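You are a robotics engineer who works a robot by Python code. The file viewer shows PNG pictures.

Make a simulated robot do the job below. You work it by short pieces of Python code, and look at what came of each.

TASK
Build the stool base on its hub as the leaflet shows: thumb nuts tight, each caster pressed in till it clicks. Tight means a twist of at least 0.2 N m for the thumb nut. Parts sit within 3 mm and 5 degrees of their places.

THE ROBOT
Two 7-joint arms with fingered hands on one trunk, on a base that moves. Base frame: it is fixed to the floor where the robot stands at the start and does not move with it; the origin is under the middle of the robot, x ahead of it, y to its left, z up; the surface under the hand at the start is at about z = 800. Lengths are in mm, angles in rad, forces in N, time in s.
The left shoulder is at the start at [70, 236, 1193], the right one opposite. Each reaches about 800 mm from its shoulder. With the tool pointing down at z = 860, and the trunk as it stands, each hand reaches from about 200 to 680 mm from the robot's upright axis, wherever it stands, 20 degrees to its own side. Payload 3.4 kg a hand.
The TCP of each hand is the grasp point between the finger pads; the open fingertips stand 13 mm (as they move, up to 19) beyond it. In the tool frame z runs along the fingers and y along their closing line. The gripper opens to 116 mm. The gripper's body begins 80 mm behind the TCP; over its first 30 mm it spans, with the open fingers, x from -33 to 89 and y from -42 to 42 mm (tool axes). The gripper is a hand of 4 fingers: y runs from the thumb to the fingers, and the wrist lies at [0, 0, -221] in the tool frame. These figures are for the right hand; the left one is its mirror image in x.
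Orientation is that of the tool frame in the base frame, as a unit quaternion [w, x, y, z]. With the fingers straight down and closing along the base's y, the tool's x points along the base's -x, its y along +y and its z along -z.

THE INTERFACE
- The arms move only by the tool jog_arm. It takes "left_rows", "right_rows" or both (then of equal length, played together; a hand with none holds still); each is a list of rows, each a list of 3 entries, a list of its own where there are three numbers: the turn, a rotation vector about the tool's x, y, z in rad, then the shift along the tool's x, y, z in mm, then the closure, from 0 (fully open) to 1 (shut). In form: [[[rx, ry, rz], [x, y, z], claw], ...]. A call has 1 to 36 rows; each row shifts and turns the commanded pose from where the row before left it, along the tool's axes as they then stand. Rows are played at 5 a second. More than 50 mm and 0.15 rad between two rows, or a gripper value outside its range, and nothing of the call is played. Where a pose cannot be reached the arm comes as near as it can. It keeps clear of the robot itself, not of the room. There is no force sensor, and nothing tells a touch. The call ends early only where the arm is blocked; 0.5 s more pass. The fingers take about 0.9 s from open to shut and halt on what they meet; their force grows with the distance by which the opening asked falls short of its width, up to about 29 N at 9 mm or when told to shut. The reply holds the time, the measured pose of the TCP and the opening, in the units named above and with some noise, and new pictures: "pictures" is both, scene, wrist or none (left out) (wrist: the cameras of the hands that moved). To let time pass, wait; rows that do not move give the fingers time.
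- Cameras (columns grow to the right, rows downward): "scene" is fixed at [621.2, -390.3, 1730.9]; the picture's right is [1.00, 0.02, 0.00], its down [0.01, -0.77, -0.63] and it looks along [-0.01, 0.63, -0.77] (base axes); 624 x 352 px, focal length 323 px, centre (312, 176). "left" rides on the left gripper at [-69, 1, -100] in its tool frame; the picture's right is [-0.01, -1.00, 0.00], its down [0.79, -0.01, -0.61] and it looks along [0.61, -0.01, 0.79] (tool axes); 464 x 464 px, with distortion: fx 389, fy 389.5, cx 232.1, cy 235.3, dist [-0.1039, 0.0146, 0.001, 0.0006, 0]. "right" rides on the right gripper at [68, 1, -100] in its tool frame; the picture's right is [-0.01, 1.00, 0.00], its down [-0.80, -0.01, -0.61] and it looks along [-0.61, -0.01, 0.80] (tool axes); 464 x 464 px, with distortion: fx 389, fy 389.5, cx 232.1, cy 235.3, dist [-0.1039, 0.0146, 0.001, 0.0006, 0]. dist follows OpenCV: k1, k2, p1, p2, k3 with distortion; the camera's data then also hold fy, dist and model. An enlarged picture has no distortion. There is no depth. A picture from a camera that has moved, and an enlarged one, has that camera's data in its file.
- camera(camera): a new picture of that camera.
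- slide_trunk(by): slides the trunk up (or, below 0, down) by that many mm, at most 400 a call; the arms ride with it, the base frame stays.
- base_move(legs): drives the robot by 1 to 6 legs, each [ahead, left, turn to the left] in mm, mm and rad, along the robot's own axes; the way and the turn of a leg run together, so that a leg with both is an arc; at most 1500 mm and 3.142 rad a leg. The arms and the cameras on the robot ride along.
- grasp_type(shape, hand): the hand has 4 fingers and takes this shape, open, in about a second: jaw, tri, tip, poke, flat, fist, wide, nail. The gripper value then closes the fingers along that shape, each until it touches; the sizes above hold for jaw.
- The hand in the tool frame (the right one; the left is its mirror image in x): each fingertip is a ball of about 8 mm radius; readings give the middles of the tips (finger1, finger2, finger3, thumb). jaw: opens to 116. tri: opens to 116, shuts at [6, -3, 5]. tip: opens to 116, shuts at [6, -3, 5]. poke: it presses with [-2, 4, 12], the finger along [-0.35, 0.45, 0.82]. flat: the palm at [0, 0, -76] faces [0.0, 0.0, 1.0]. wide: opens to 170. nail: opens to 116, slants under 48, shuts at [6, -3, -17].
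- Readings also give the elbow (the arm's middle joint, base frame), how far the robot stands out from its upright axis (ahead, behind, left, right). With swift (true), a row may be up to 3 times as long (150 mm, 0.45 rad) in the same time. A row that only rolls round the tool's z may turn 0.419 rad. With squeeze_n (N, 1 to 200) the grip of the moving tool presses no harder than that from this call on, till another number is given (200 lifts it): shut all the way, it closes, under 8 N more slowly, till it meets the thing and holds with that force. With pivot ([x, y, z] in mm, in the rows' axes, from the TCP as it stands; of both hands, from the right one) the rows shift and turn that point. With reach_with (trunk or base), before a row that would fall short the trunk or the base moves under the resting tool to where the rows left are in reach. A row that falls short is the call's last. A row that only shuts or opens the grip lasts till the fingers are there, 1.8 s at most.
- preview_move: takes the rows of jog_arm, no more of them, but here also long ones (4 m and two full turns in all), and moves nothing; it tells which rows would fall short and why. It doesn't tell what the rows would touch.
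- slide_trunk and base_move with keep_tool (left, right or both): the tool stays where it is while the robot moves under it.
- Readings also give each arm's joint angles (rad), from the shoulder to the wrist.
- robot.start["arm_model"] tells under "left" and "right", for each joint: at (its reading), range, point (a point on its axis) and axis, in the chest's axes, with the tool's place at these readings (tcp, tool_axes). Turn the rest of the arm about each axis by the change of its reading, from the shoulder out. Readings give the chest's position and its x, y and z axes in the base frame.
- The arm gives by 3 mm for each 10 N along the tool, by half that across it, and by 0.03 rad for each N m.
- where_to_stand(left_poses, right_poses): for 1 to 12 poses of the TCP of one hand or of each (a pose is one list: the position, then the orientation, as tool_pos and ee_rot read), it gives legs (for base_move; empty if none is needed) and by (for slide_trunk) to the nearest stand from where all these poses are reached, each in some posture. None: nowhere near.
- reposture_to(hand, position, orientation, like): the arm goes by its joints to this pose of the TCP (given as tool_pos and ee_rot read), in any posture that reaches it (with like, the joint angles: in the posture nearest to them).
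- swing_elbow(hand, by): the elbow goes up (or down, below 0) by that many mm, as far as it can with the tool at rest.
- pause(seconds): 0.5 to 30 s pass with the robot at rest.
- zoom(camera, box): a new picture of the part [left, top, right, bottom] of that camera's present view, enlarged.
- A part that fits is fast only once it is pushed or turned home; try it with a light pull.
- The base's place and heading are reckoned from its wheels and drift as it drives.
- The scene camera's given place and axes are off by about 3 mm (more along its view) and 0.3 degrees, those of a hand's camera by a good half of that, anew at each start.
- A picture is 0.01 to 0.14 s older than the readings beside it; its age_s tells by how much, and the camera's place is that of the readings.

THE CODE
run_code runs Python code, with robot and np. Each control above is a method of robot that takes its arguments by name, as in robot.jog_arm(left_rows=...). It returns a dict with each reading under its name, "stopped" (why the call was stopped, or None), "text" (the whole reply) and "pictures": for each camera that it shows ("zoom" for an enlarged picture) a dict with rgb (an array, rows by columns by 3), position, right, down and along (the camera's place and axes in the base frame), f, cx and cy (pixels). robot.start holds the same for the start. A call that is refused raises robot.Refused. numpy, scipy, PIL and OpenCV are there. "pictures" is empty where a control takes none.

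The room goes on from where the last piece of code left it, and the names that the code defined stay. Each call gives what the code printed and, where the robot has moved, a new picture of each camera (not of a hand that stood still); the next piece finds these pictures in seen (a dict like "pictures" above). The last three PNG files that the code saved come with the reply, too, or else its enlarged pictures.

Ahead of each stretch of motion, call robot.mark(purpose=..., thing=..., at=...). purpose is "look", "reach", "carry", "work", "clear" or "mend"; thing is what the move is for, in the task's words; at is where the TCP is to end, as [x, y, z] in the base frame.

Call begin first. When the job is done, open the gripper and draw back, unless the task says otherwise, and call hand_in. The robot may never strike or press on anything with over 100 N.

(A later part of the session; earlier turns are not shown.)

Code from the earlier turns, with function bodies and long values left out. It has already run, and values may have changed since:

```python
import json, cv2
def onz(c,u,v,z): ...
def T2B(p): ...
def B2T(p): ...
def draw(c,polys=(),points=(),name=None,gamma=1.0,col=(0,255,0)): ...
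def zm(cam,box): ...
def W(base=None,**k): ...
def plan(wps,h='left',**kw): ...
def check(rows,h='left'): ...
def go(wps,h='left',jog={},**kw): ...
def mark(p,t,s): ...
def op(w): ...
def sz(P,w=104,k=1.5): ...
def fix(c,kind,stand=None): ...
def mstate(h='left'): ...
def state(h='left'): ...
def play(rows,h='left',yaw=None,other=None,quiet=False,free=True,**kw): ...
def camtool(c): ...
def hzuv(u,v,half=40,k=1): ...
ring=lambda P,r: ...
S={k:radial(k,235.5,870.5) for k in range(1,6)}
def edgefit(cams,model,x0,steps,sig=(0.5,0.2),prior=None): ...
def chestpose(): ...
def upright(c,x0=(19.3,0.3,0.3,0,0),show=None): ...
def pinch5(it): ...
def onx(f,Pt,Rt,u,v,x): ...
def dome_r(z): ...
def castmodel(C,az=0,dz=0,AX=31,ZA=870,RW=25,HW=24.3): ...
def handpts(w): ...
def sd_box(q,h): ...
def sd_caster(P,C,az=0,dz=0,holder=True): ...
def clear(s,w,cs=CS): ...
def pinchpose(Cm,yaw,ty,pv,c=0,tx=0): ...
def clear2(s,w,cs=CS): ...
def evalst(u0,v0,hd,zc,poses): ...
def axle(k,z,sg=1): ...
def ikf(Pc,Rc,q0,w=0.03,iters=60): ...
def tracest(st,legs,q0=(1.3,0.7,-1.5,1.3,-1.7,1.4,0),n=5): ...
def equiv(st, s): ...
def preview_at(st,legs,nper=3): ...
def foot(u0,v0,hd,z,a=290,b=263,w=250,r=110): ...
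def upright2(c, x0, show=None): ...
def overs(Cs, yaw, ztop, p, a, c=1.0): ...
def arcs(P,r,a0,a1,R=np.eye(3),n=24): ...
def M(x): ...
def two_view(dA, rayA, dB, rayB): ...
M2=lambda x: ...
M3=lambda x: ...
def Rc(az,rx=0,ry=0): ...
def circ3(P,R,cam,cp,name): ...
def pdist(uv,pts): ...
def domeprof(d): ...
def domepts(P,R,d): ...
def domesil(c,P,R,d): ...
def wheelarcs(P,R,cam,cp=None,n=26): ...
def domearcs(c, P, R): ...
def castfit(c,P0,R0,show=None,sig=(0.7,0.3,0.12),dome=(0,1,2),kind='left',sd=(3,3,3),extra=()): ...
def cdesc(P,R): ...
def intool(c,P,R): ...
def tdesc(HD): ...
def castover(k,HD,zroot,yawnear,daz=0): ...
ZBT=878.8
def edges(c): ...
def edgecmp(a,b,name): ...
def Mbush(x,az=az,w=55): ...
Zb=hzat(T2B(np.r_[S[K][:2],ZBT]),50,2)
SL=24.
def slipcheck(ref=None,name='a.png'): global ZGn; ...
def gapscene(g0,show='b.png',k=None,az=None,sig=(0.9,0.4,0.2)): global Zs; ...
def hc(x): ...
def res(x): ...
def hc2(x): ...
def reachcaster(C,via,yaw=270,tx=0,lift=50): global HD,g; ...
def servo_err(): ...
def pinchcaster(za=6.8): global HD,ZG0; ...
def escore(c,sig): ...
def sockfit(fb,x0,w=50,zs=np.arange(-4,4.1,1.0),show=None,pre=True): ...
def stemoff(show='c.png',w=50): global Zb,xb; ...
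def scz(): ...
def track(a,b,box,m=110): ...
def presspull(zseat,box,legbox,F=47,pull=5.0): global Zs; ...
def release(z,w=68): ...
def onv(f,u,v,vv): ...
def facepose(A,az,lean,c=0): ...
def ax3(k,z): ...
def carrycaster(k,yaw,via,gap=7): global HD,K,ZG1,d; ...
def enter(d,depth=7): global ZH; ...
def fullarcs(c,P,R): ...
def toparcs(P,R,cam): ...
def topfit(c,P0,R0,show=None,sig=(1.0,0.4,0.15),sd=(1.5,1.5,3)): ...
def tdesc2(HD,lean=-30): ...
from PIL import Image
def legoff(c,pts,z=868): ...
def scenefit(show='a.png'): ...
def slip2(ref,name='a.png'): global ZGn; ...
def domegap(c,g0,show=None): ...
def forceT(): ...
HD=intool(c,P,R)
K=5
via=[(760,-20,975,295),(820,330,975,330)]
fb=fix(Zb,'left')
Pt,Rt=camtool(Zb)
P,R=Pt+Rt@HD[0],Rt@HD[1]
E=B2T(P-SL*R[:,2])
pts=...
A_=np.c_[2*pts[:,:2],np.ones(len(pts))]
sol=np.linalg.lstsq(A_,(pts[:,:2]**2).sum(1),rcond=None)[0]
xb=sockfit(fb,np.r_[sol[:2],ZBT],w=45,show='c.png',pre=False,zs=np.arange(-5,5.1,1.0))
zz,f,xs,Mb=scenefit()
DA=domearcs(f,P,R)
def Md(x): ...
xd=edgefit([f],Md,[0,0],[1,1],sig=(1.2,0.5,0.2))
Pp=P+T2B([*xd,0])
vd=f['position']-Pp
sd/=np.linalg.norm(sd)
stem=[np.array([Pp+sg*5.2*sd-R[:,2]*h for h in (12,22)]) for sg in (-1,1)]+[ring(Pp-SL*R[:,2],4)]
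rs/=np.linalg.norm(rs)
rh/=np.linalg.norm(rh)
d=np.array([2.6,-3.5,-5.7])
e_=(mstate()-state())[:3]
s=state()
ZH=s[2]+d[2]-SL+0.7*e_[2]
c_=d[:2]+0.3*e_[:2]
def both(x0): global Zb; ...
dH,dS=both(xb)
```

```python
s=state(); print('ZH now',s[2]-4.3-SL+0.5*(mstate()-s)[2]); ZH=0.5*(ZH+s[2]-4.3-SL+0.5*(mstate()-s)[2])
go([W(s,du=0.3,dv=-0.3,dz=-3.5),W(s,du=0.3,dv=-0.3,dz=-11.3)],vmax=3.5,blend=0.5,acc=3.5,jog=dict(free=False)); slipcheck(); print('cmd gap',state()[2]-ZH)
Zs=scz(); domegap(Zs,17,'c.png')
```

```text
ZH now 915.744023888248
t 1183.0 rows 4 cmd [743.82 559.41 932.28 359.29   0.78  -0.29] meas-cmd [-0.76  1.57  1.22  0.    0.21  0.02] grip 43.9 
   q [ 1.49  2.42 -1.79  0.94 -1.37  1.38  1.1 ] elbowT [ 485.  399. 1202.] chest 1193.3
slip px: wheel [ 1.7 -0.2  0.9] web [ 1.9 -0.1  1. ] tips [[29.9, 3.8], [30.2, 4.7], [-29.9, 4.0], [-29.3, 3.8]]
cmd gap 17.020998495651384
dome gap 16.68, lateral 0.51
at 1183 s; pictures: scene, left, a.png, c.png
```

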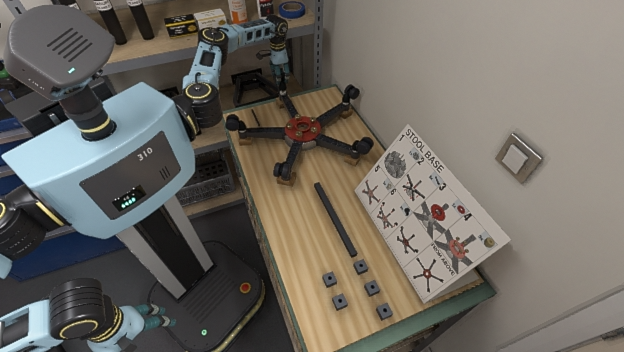

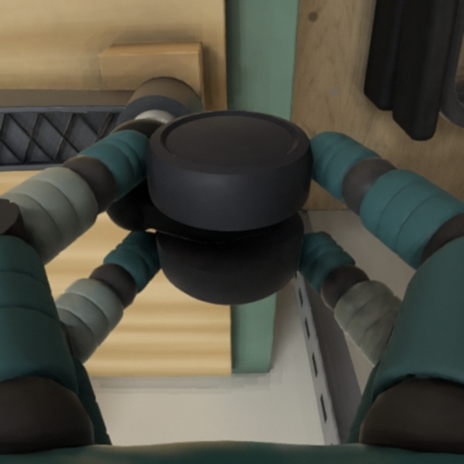

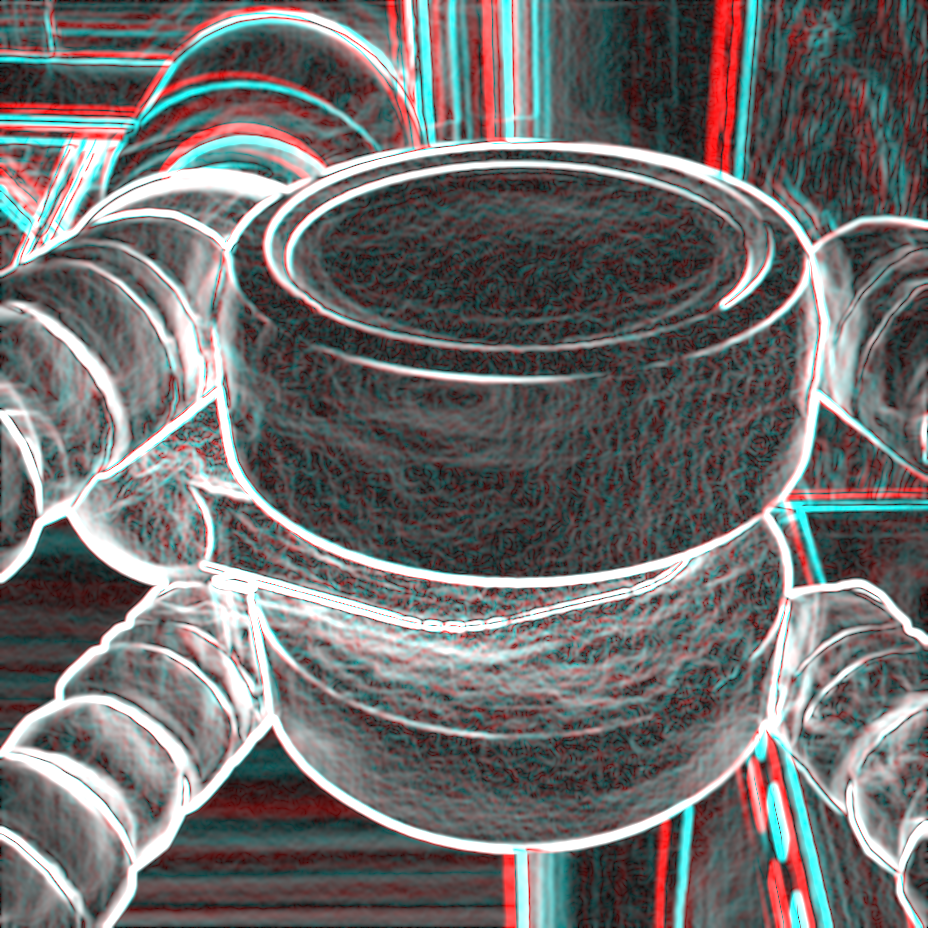

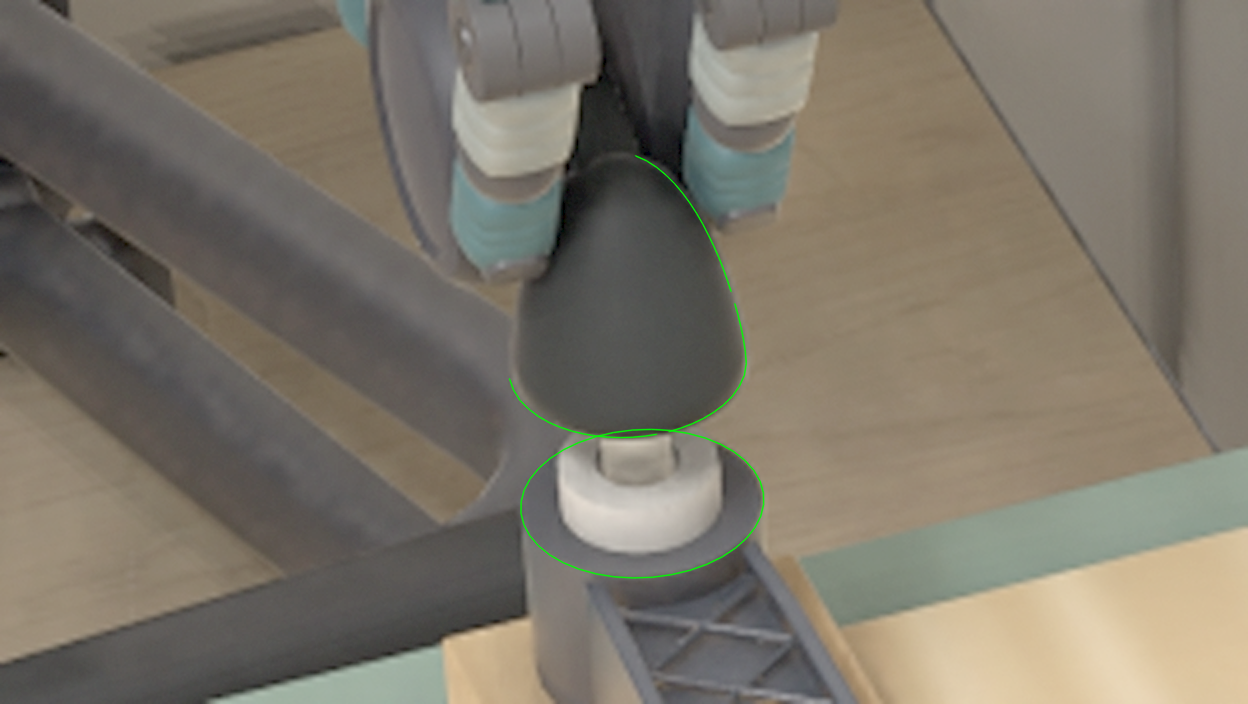

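```python
s=state(); zseat=mstate()[2]-16.7+2.6; print(zseat)
go([W(s,dv=0.3,z=zseat-45*0.3-1.0)],vmax=3.5,blend=0.5,acc=3.5,jog=dict(free=False,squeeze_n=200))
print('force on the hand',forceT().round(0)); slipcheck(); Zs2=scz(); domegap(Zs2,3,'b.png'); edgecmp(Zs,Zs2,'c.png')
print('leg px',np.round(track(Zs,Zs2,(600,590,820,670),m=30),1))
```

```text
919.4
t 1184.8 rows 8 cmd [743.78 559.69 904.88 359.29   0.78  -0.29] meas-cmd [-0.69  0.08 12.42  0.14  0.37  0.4 ] grip 45.2 
   q [ 1.52  2.41 -1.84  0.92 -1.38  1.35  1.09] elbowT [ 490.  396. 1195.] chest 1194.3
force on the hand [-5.  1. 41.]
slip px: wheel [11.6  8.   0.8] web [11.8 10.9  0.9] tips [[27.9, 4.2], [27.6, 3.7], [-29.9, 4.0], [-29.3, 3.8]]
dome gap 2.52, lateral 0.11
leg px [ 1.3 -0.   1. ]
at 1185 s; pictures: scene, right, left, a.png, b.png, c.png
```

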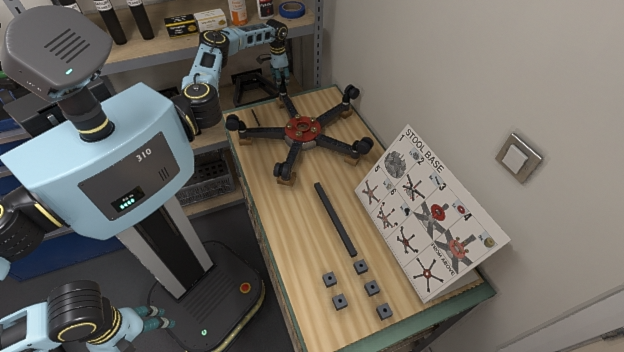

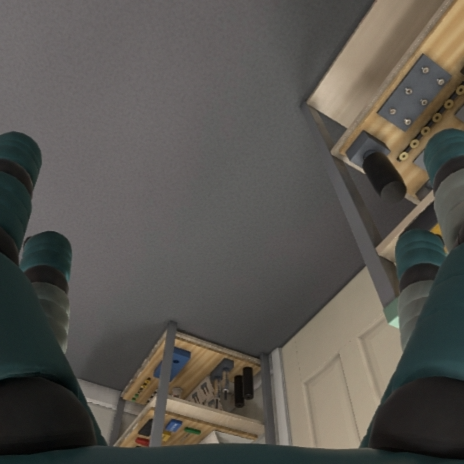

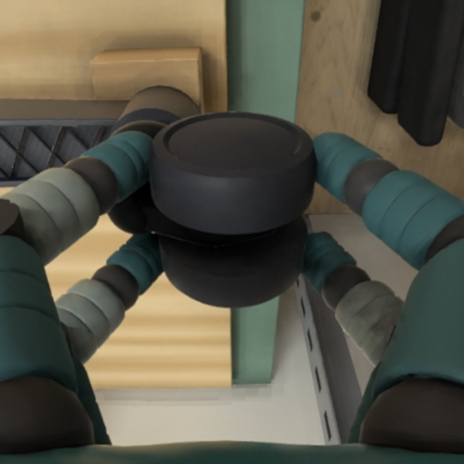

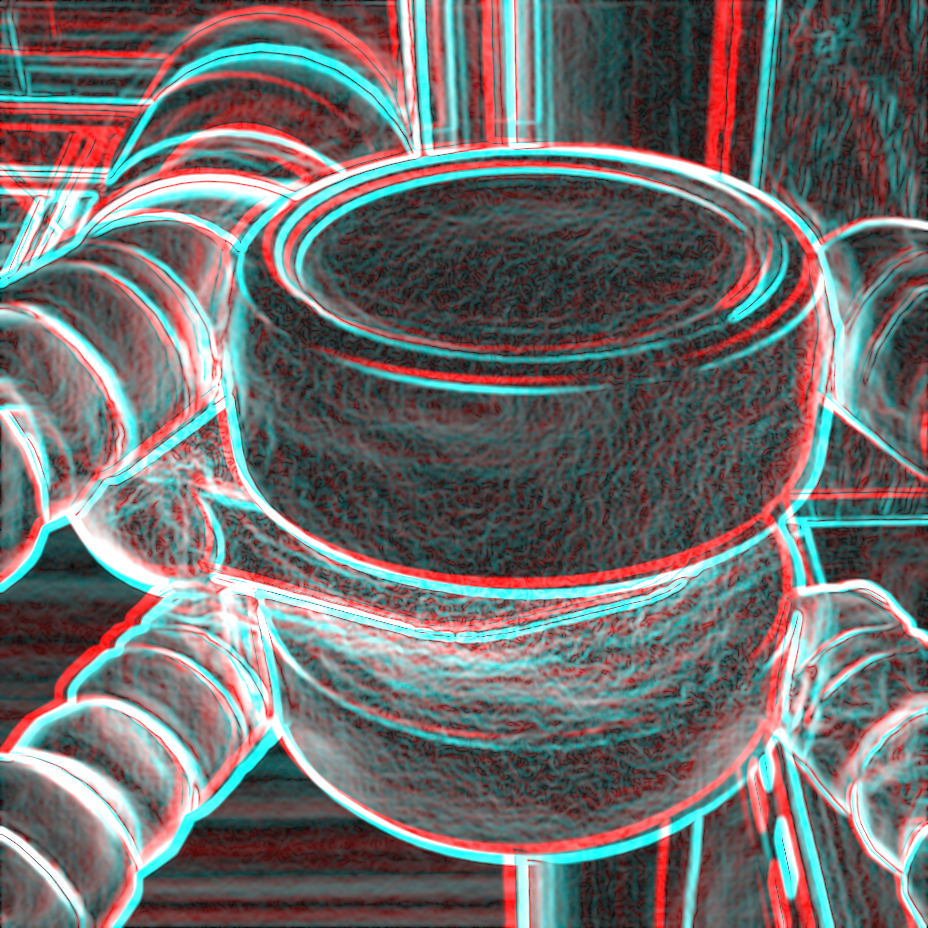

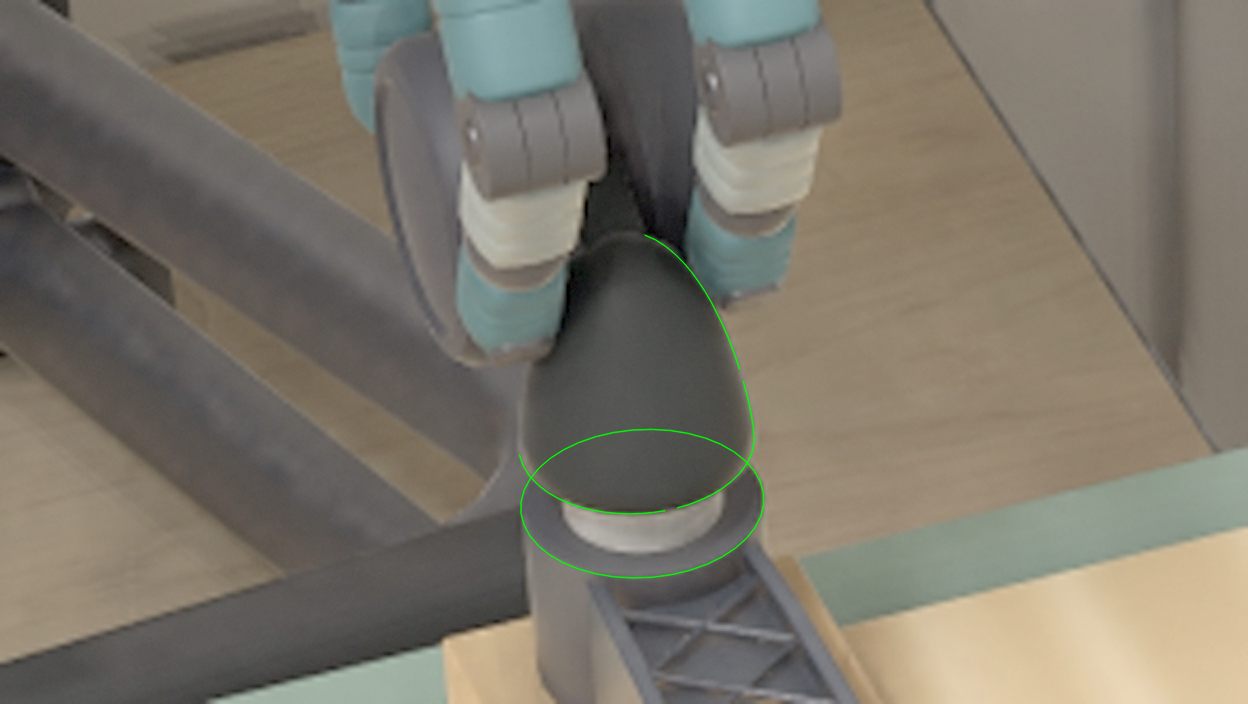

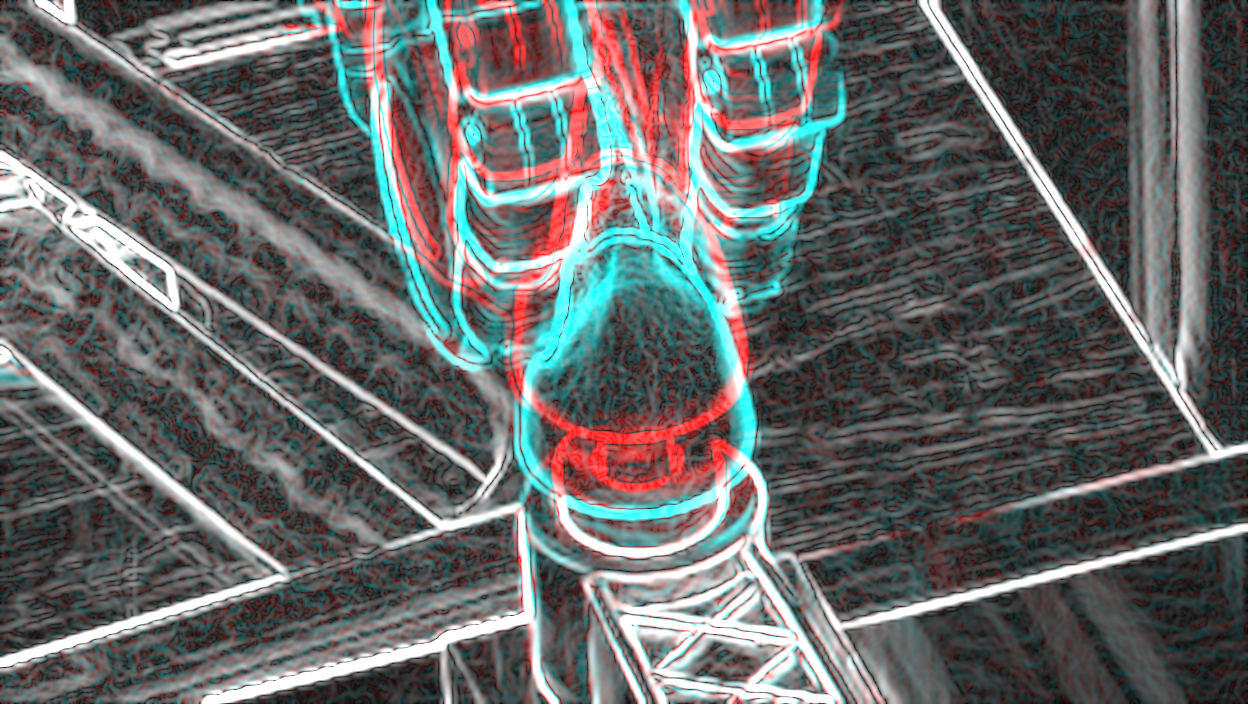

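```python
s=state(); zseat=918.4
go([W(s,z=zseat+5.2)],vmax=4,blend=0.5,acc=4,jog=dict(free=False))
print('force on the hand',forceT().round(0)); slipcheck(); Zs3=scz(); domegap(Zs3,3,'b.png'); edgecmp(Zs2,Zs3,'c.png')
print('dome px',np.round(track(Zs2,Zs3,(560,400,765,525),m=40),1),'leg px',np.round(track(Zs2,Zs3,(600,590,820,670),m=30),1))
```

```text
t 1186.0 rows 5 cmd [743.78 559.73 923.58 359.29   0.78  -0.29] meas-cmd [-0.32  0.65 -4.28  0.03  0.1  -0.  ] grip 45.1 
   q [ 1.52  2.43 -1.8   0.95 -1.4   1.37  1.11] elbowT [ 486.  400. 1194.] chest 1193.4
force on the hand [ -2.   4. -14.]
slip px: wheel [11.2 -0.3  0.9] web [11.5  0.8  0.9] tips [[28.6, 4.1], [27.6, 3.7], [-29.9, 4.0], [-29.3, 3.8]]
dome gap 2.57, lateral 0.10
dome px [ 0.1 -0.3  1. ] leg px [-0.1 -0.6  1. ]
at 1186 s; pictures: scene, right, a.png, b.png, c.png
```

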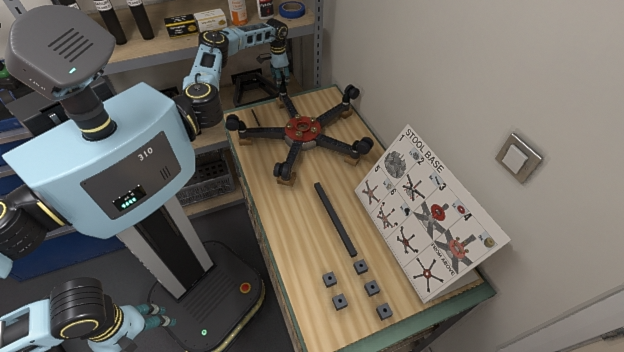

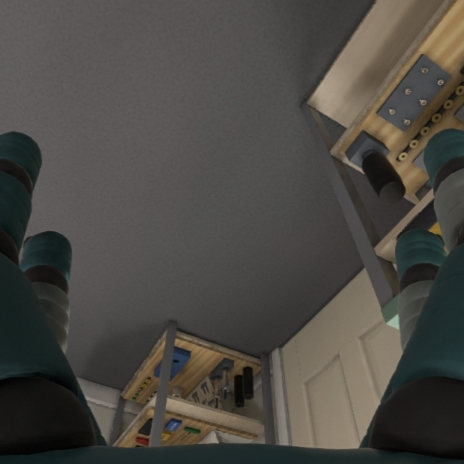

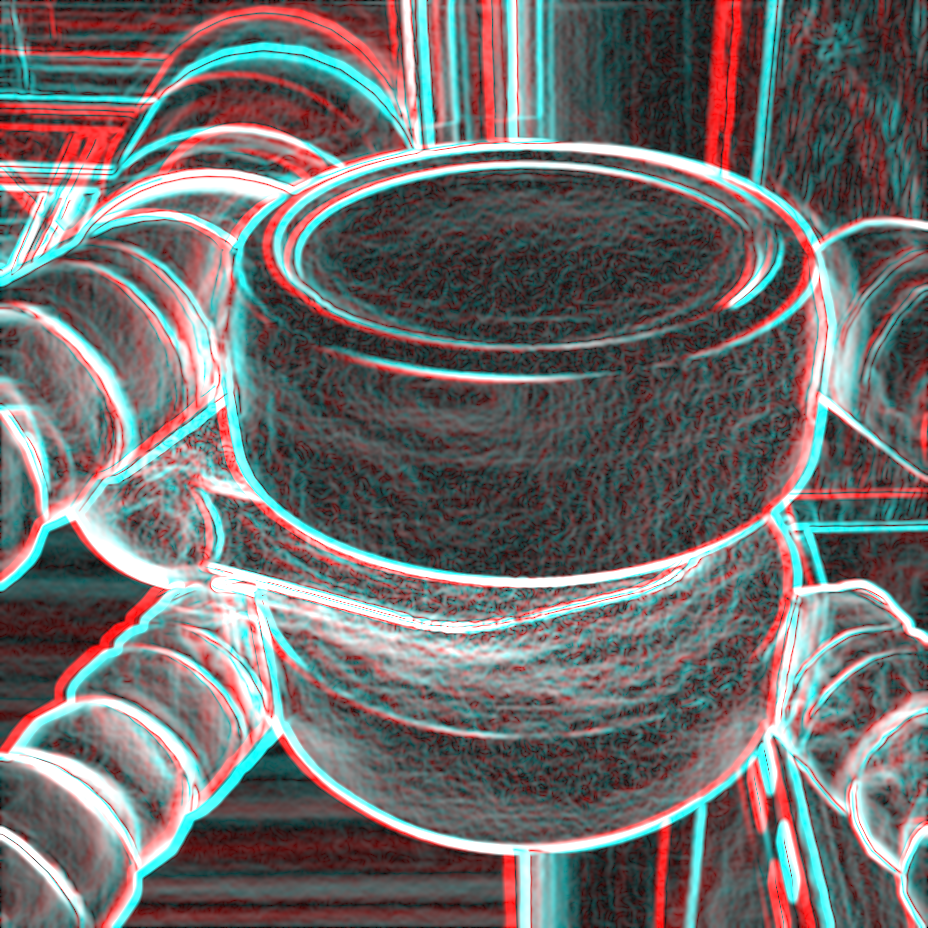

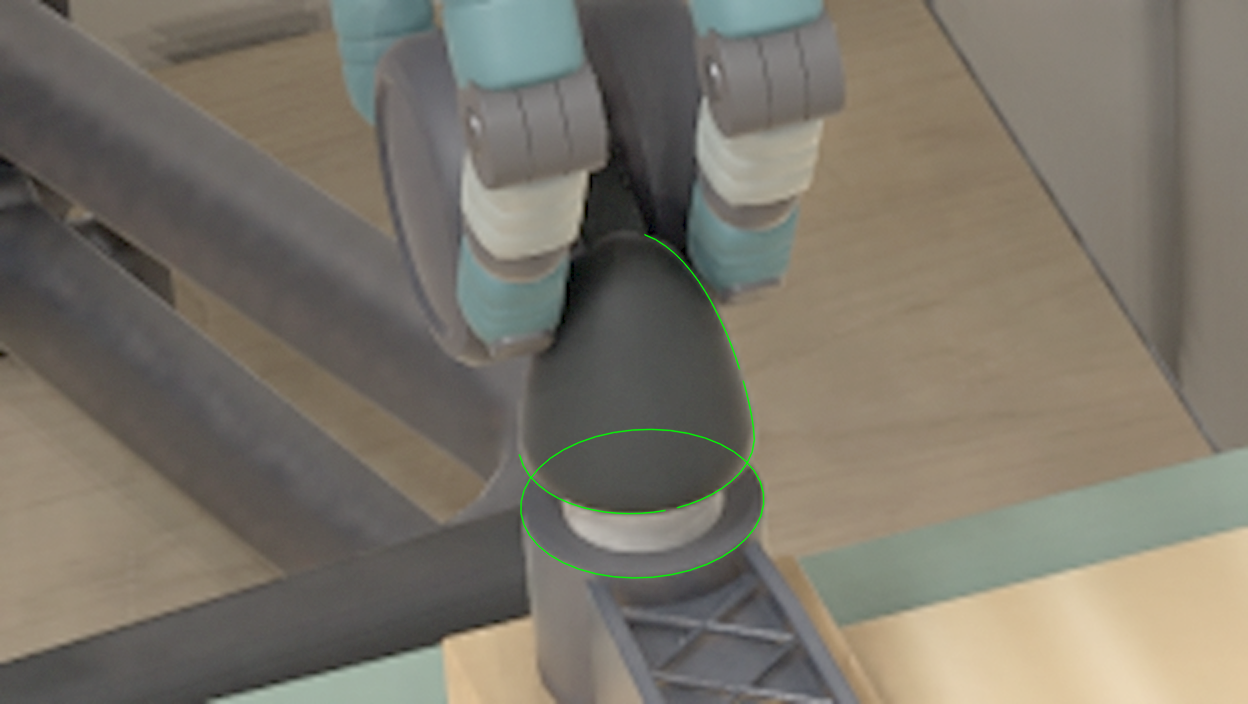

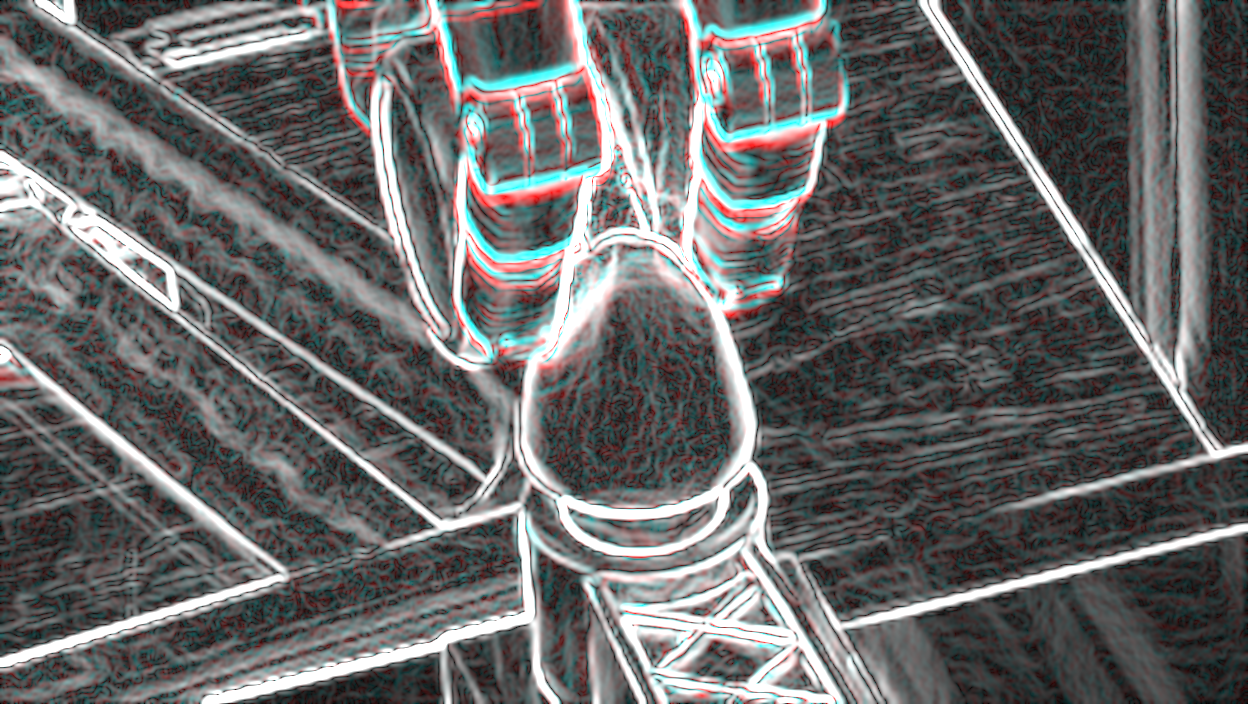

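```python
P,R=release(918.4,w=66)
Zs4=scz(); domegap(Zs4,2.6)
ims=[]
for k in (1,2,3,4,5):
    c=sz(T2B(S[k]+[0,0,28]),k=1,w=50); ims.append((255*(c['rgb']/255.)**0.6).astype(np.uint8))
c=sz(T2B([742.7,296.1,875]),k=1,w=60); ims.append((255*(c['rgb']/255.)**0.6).astype(np.uint8))
Image.fromarray(np.vstack([np.hstack(ims[i:i+2]) for i in (0,2,4)])).save('b.png')
c=sz(T2B([742.7,296.1,875]),k=2,w=190); Image.fromarray((255*(c['rgb']/255.)**0.7).astype(np.uint8)).save('c.png')
```

```text
stem root [741.4 529.1 880. ] axle [741.7 560.5 909.4] heading 89.7 roll 0.1 pitch 0.1
dome gap 2.58, lateral 0.45
at 1188 s; pictures: scene, left, a.png, b.png, c.png
```

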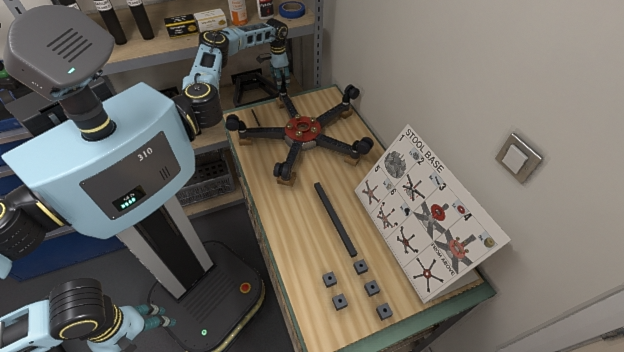

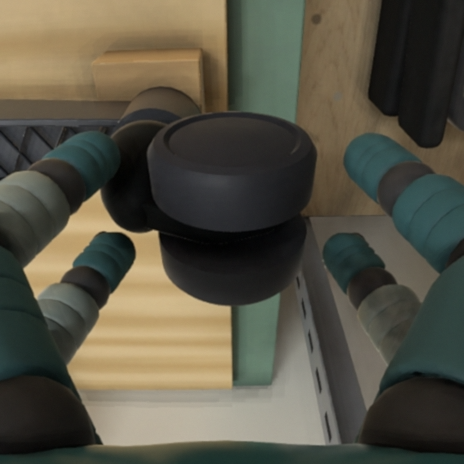

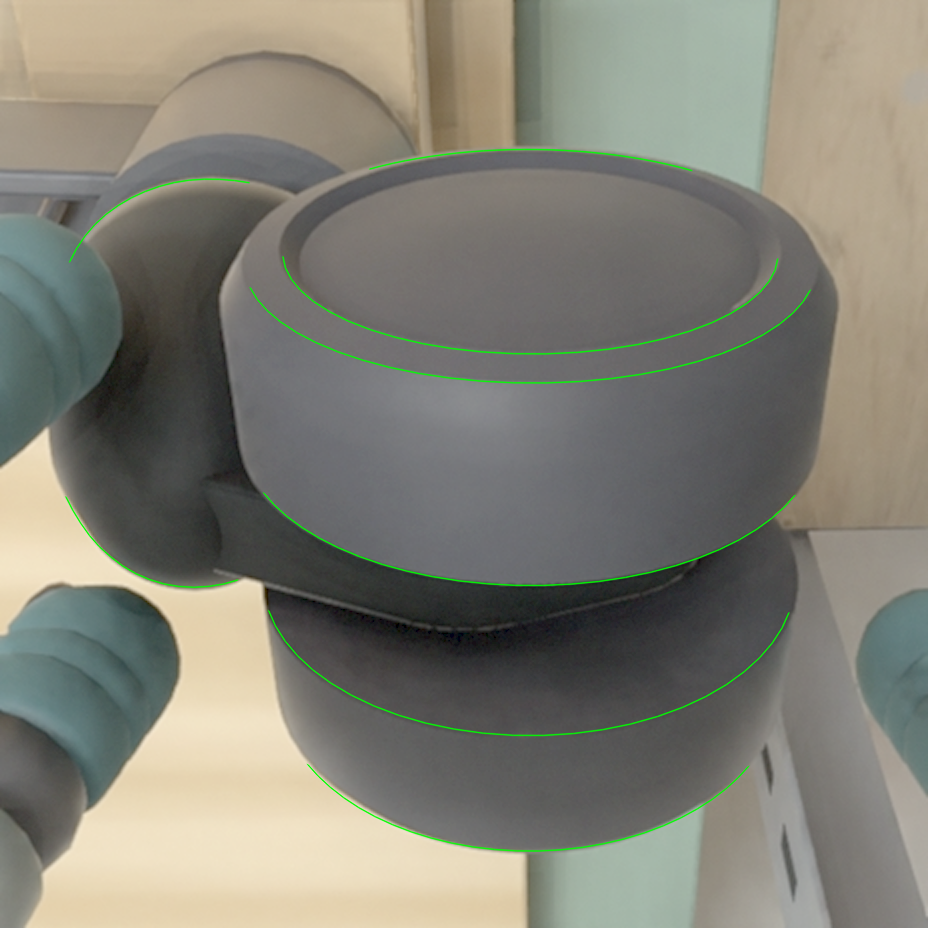

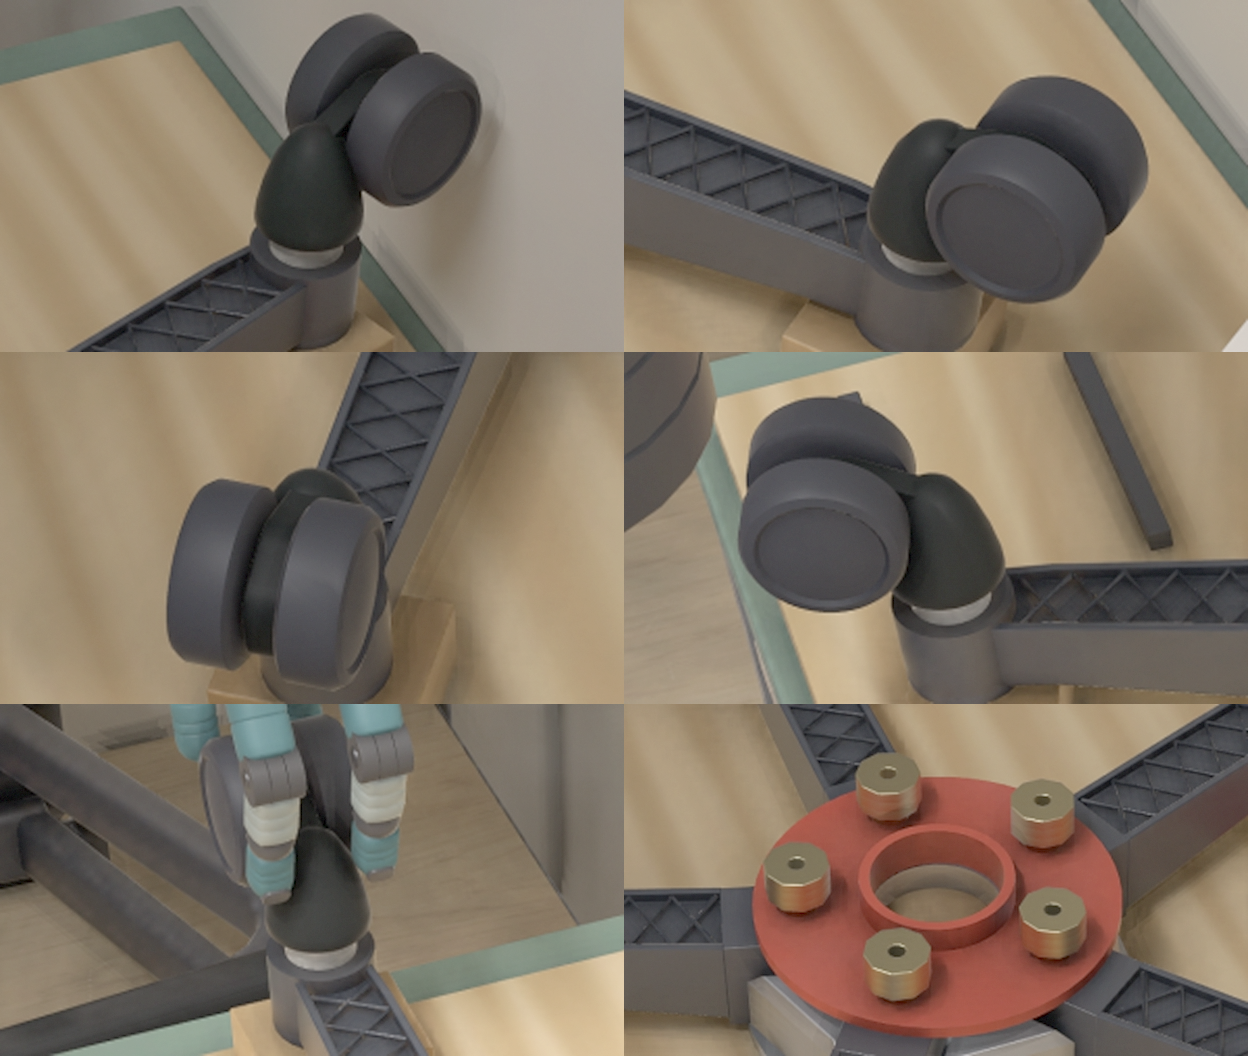

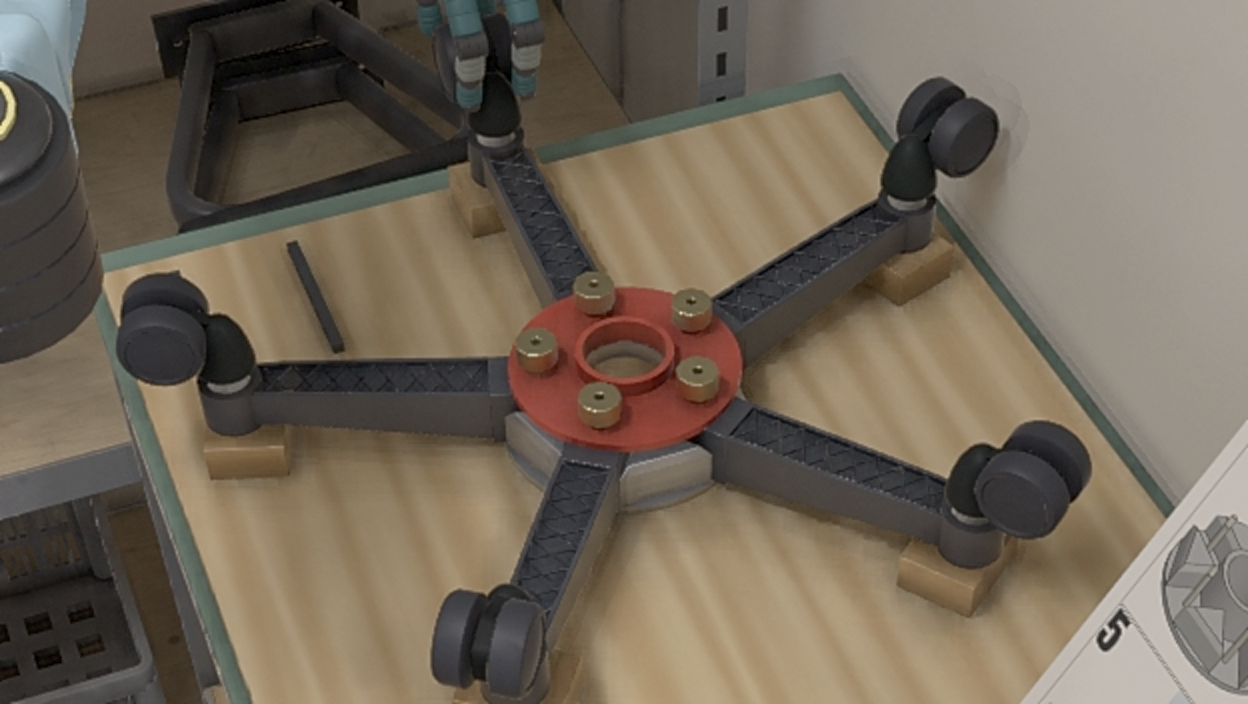

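```python
s=state(); e=np.array([740,-50,1040,292,0,0,0.]); mark('clear','stool base',e)
wps=[W(s,z=972),np.array([815,330,1010,330,0,0,op(66)]),e]
rows,Q=plan(wps,vmax=42,blend=25,acc=8)
for r,q in zip(rows,Q[1:]): r[2]=op(66) if q[1]>440 else 0.0
print(np.array(Q)[:,:4].round()); assert check(rows,'left')
play(rows,'left',292,quiet=False)
now=robot.camera(camera='scene')['pictures']['scene']
Image.fromarray(np.vstack([cv2.resize(robot.start['pictures']['scene']['rgb'],None,fx=2,fy=2,interpolation=cv2.INTER_CUBIC),cv2.resize(now['rgb'],None,fx=2,fy=2,interpolation=cv2.INTER_CUBIC)])).save('a.png')
c=zm('scene',[345,115,520,310]); Image.fromarray(c['rgb']).resize((c['rgb'].shape[1]*2,c['rgb'].shape[0]*2),Image.LANCZOS).save('b.png')
K=5; Zs5=scz(); print('dome px',np.round(track(Zs4,Zs5,(560,400,765,525),m=40),1)); domegap(Zs5,2.6,'c.png')
```

```text
[[ 744.  560.  918.  359.]
 [ 744.  560.  926.  359.]
 [ 744.  560.  942.  359.]
 [ 745.  556.  964.  359.]
 [ 753.  530.  977.  356.]
 [ 764.  494.  983.  351.]
 [ 776.  456.  989.  346.]
 [ 788.  417.  996.  341.]
 [ 800.  379. 1002.  336.]
 [ 811.  341. 1008.  331.]
 [ 809.  301. 1012.  327.]
 [ 801.  261. 1015.  323.]
 [ 794.  222. 1019.  319.]
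 [ 786.  182. 1022.  315.]
 [ 778.  142. 1025.  311.]
 [ 770.  103. 1028.  307.]
 [ 762.   63. 1031.  303.]
 [ 755.   25. 1034.  300.]
 [ 749.   -5. 1036.  297.]
 [ 744.  -27. 1038.  294.]
 [ 741.  -42. 1039.  293.]
 [ 740.  -50. 1040.  292.]]
t 1193.2 rows 21 cmd [ 740.22  -50.01 1039.89  292.03   -0.     -0.01] meas-cmd [ 2.05 -0.66 -0.69  0.32 -0.15 -0.05] grip 115.4 
   q [ 1.2   1.54 -0.99  1.89 -1.51  1.77  1.79] elbowT [ 661.  240. 1195.] chest 1193.9
dome px [ 0.3 -0.2  0.9]
dome gap 2.56, lateral -0.19
at 1193 s; pictures: scene, left, a.png, b.png, c.png
```

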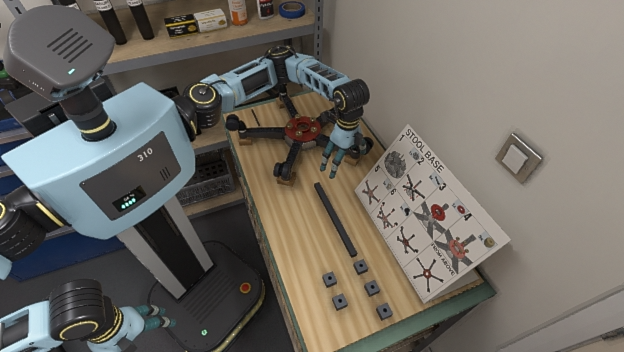

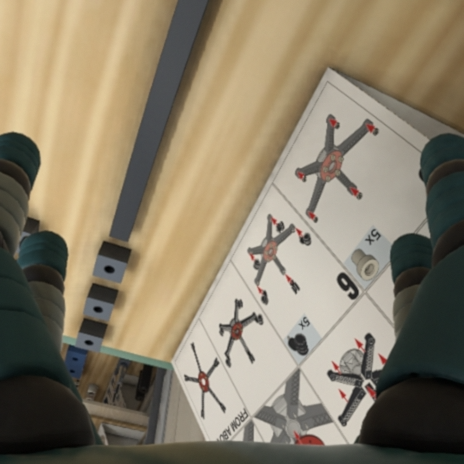

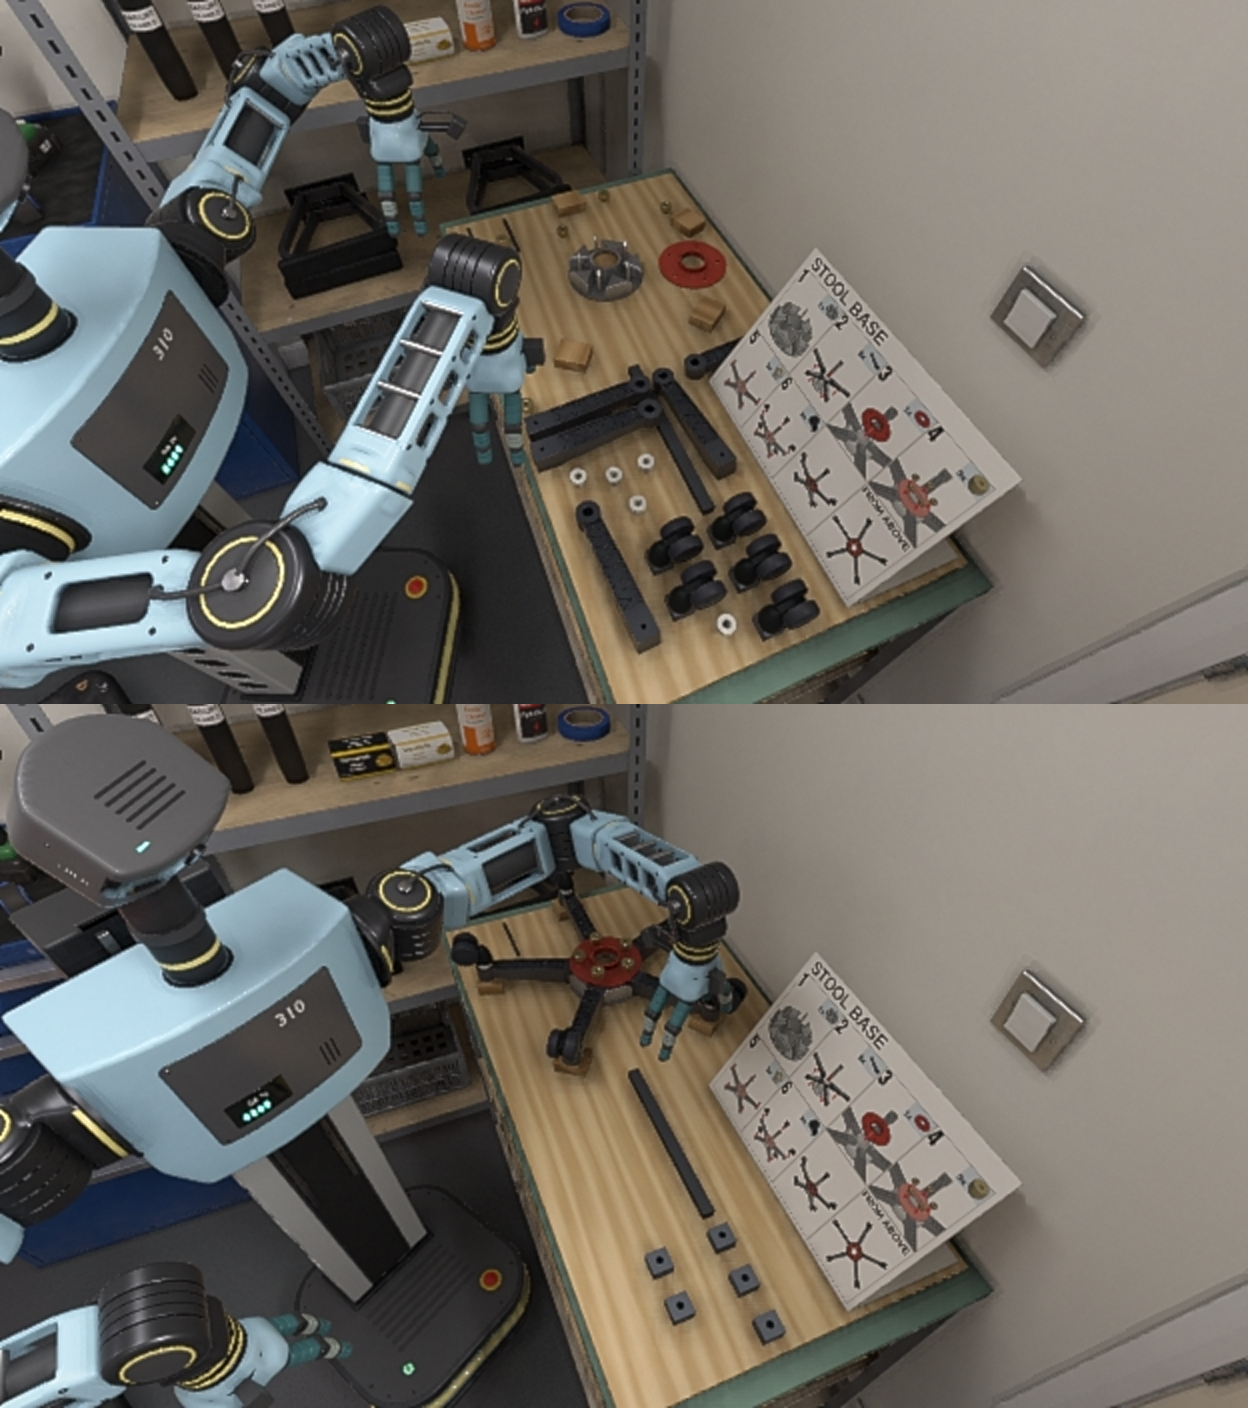

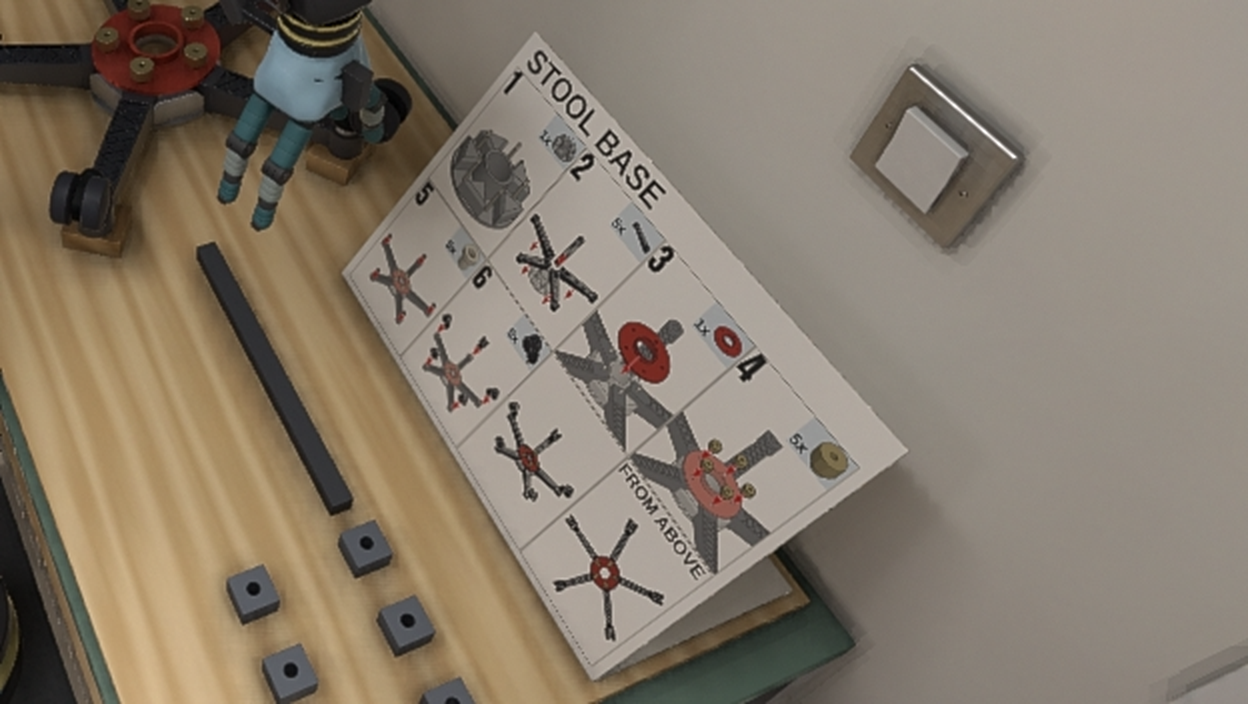

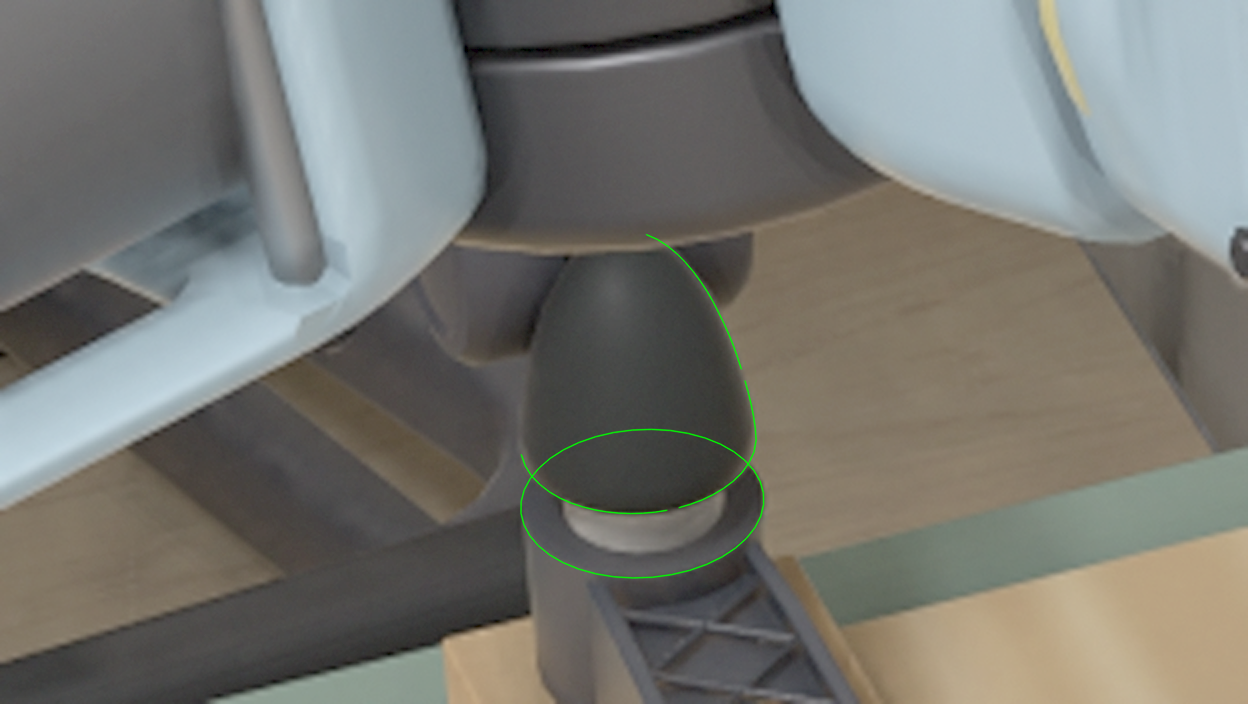

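Request:
hand_in()

```text
Handed in.
```

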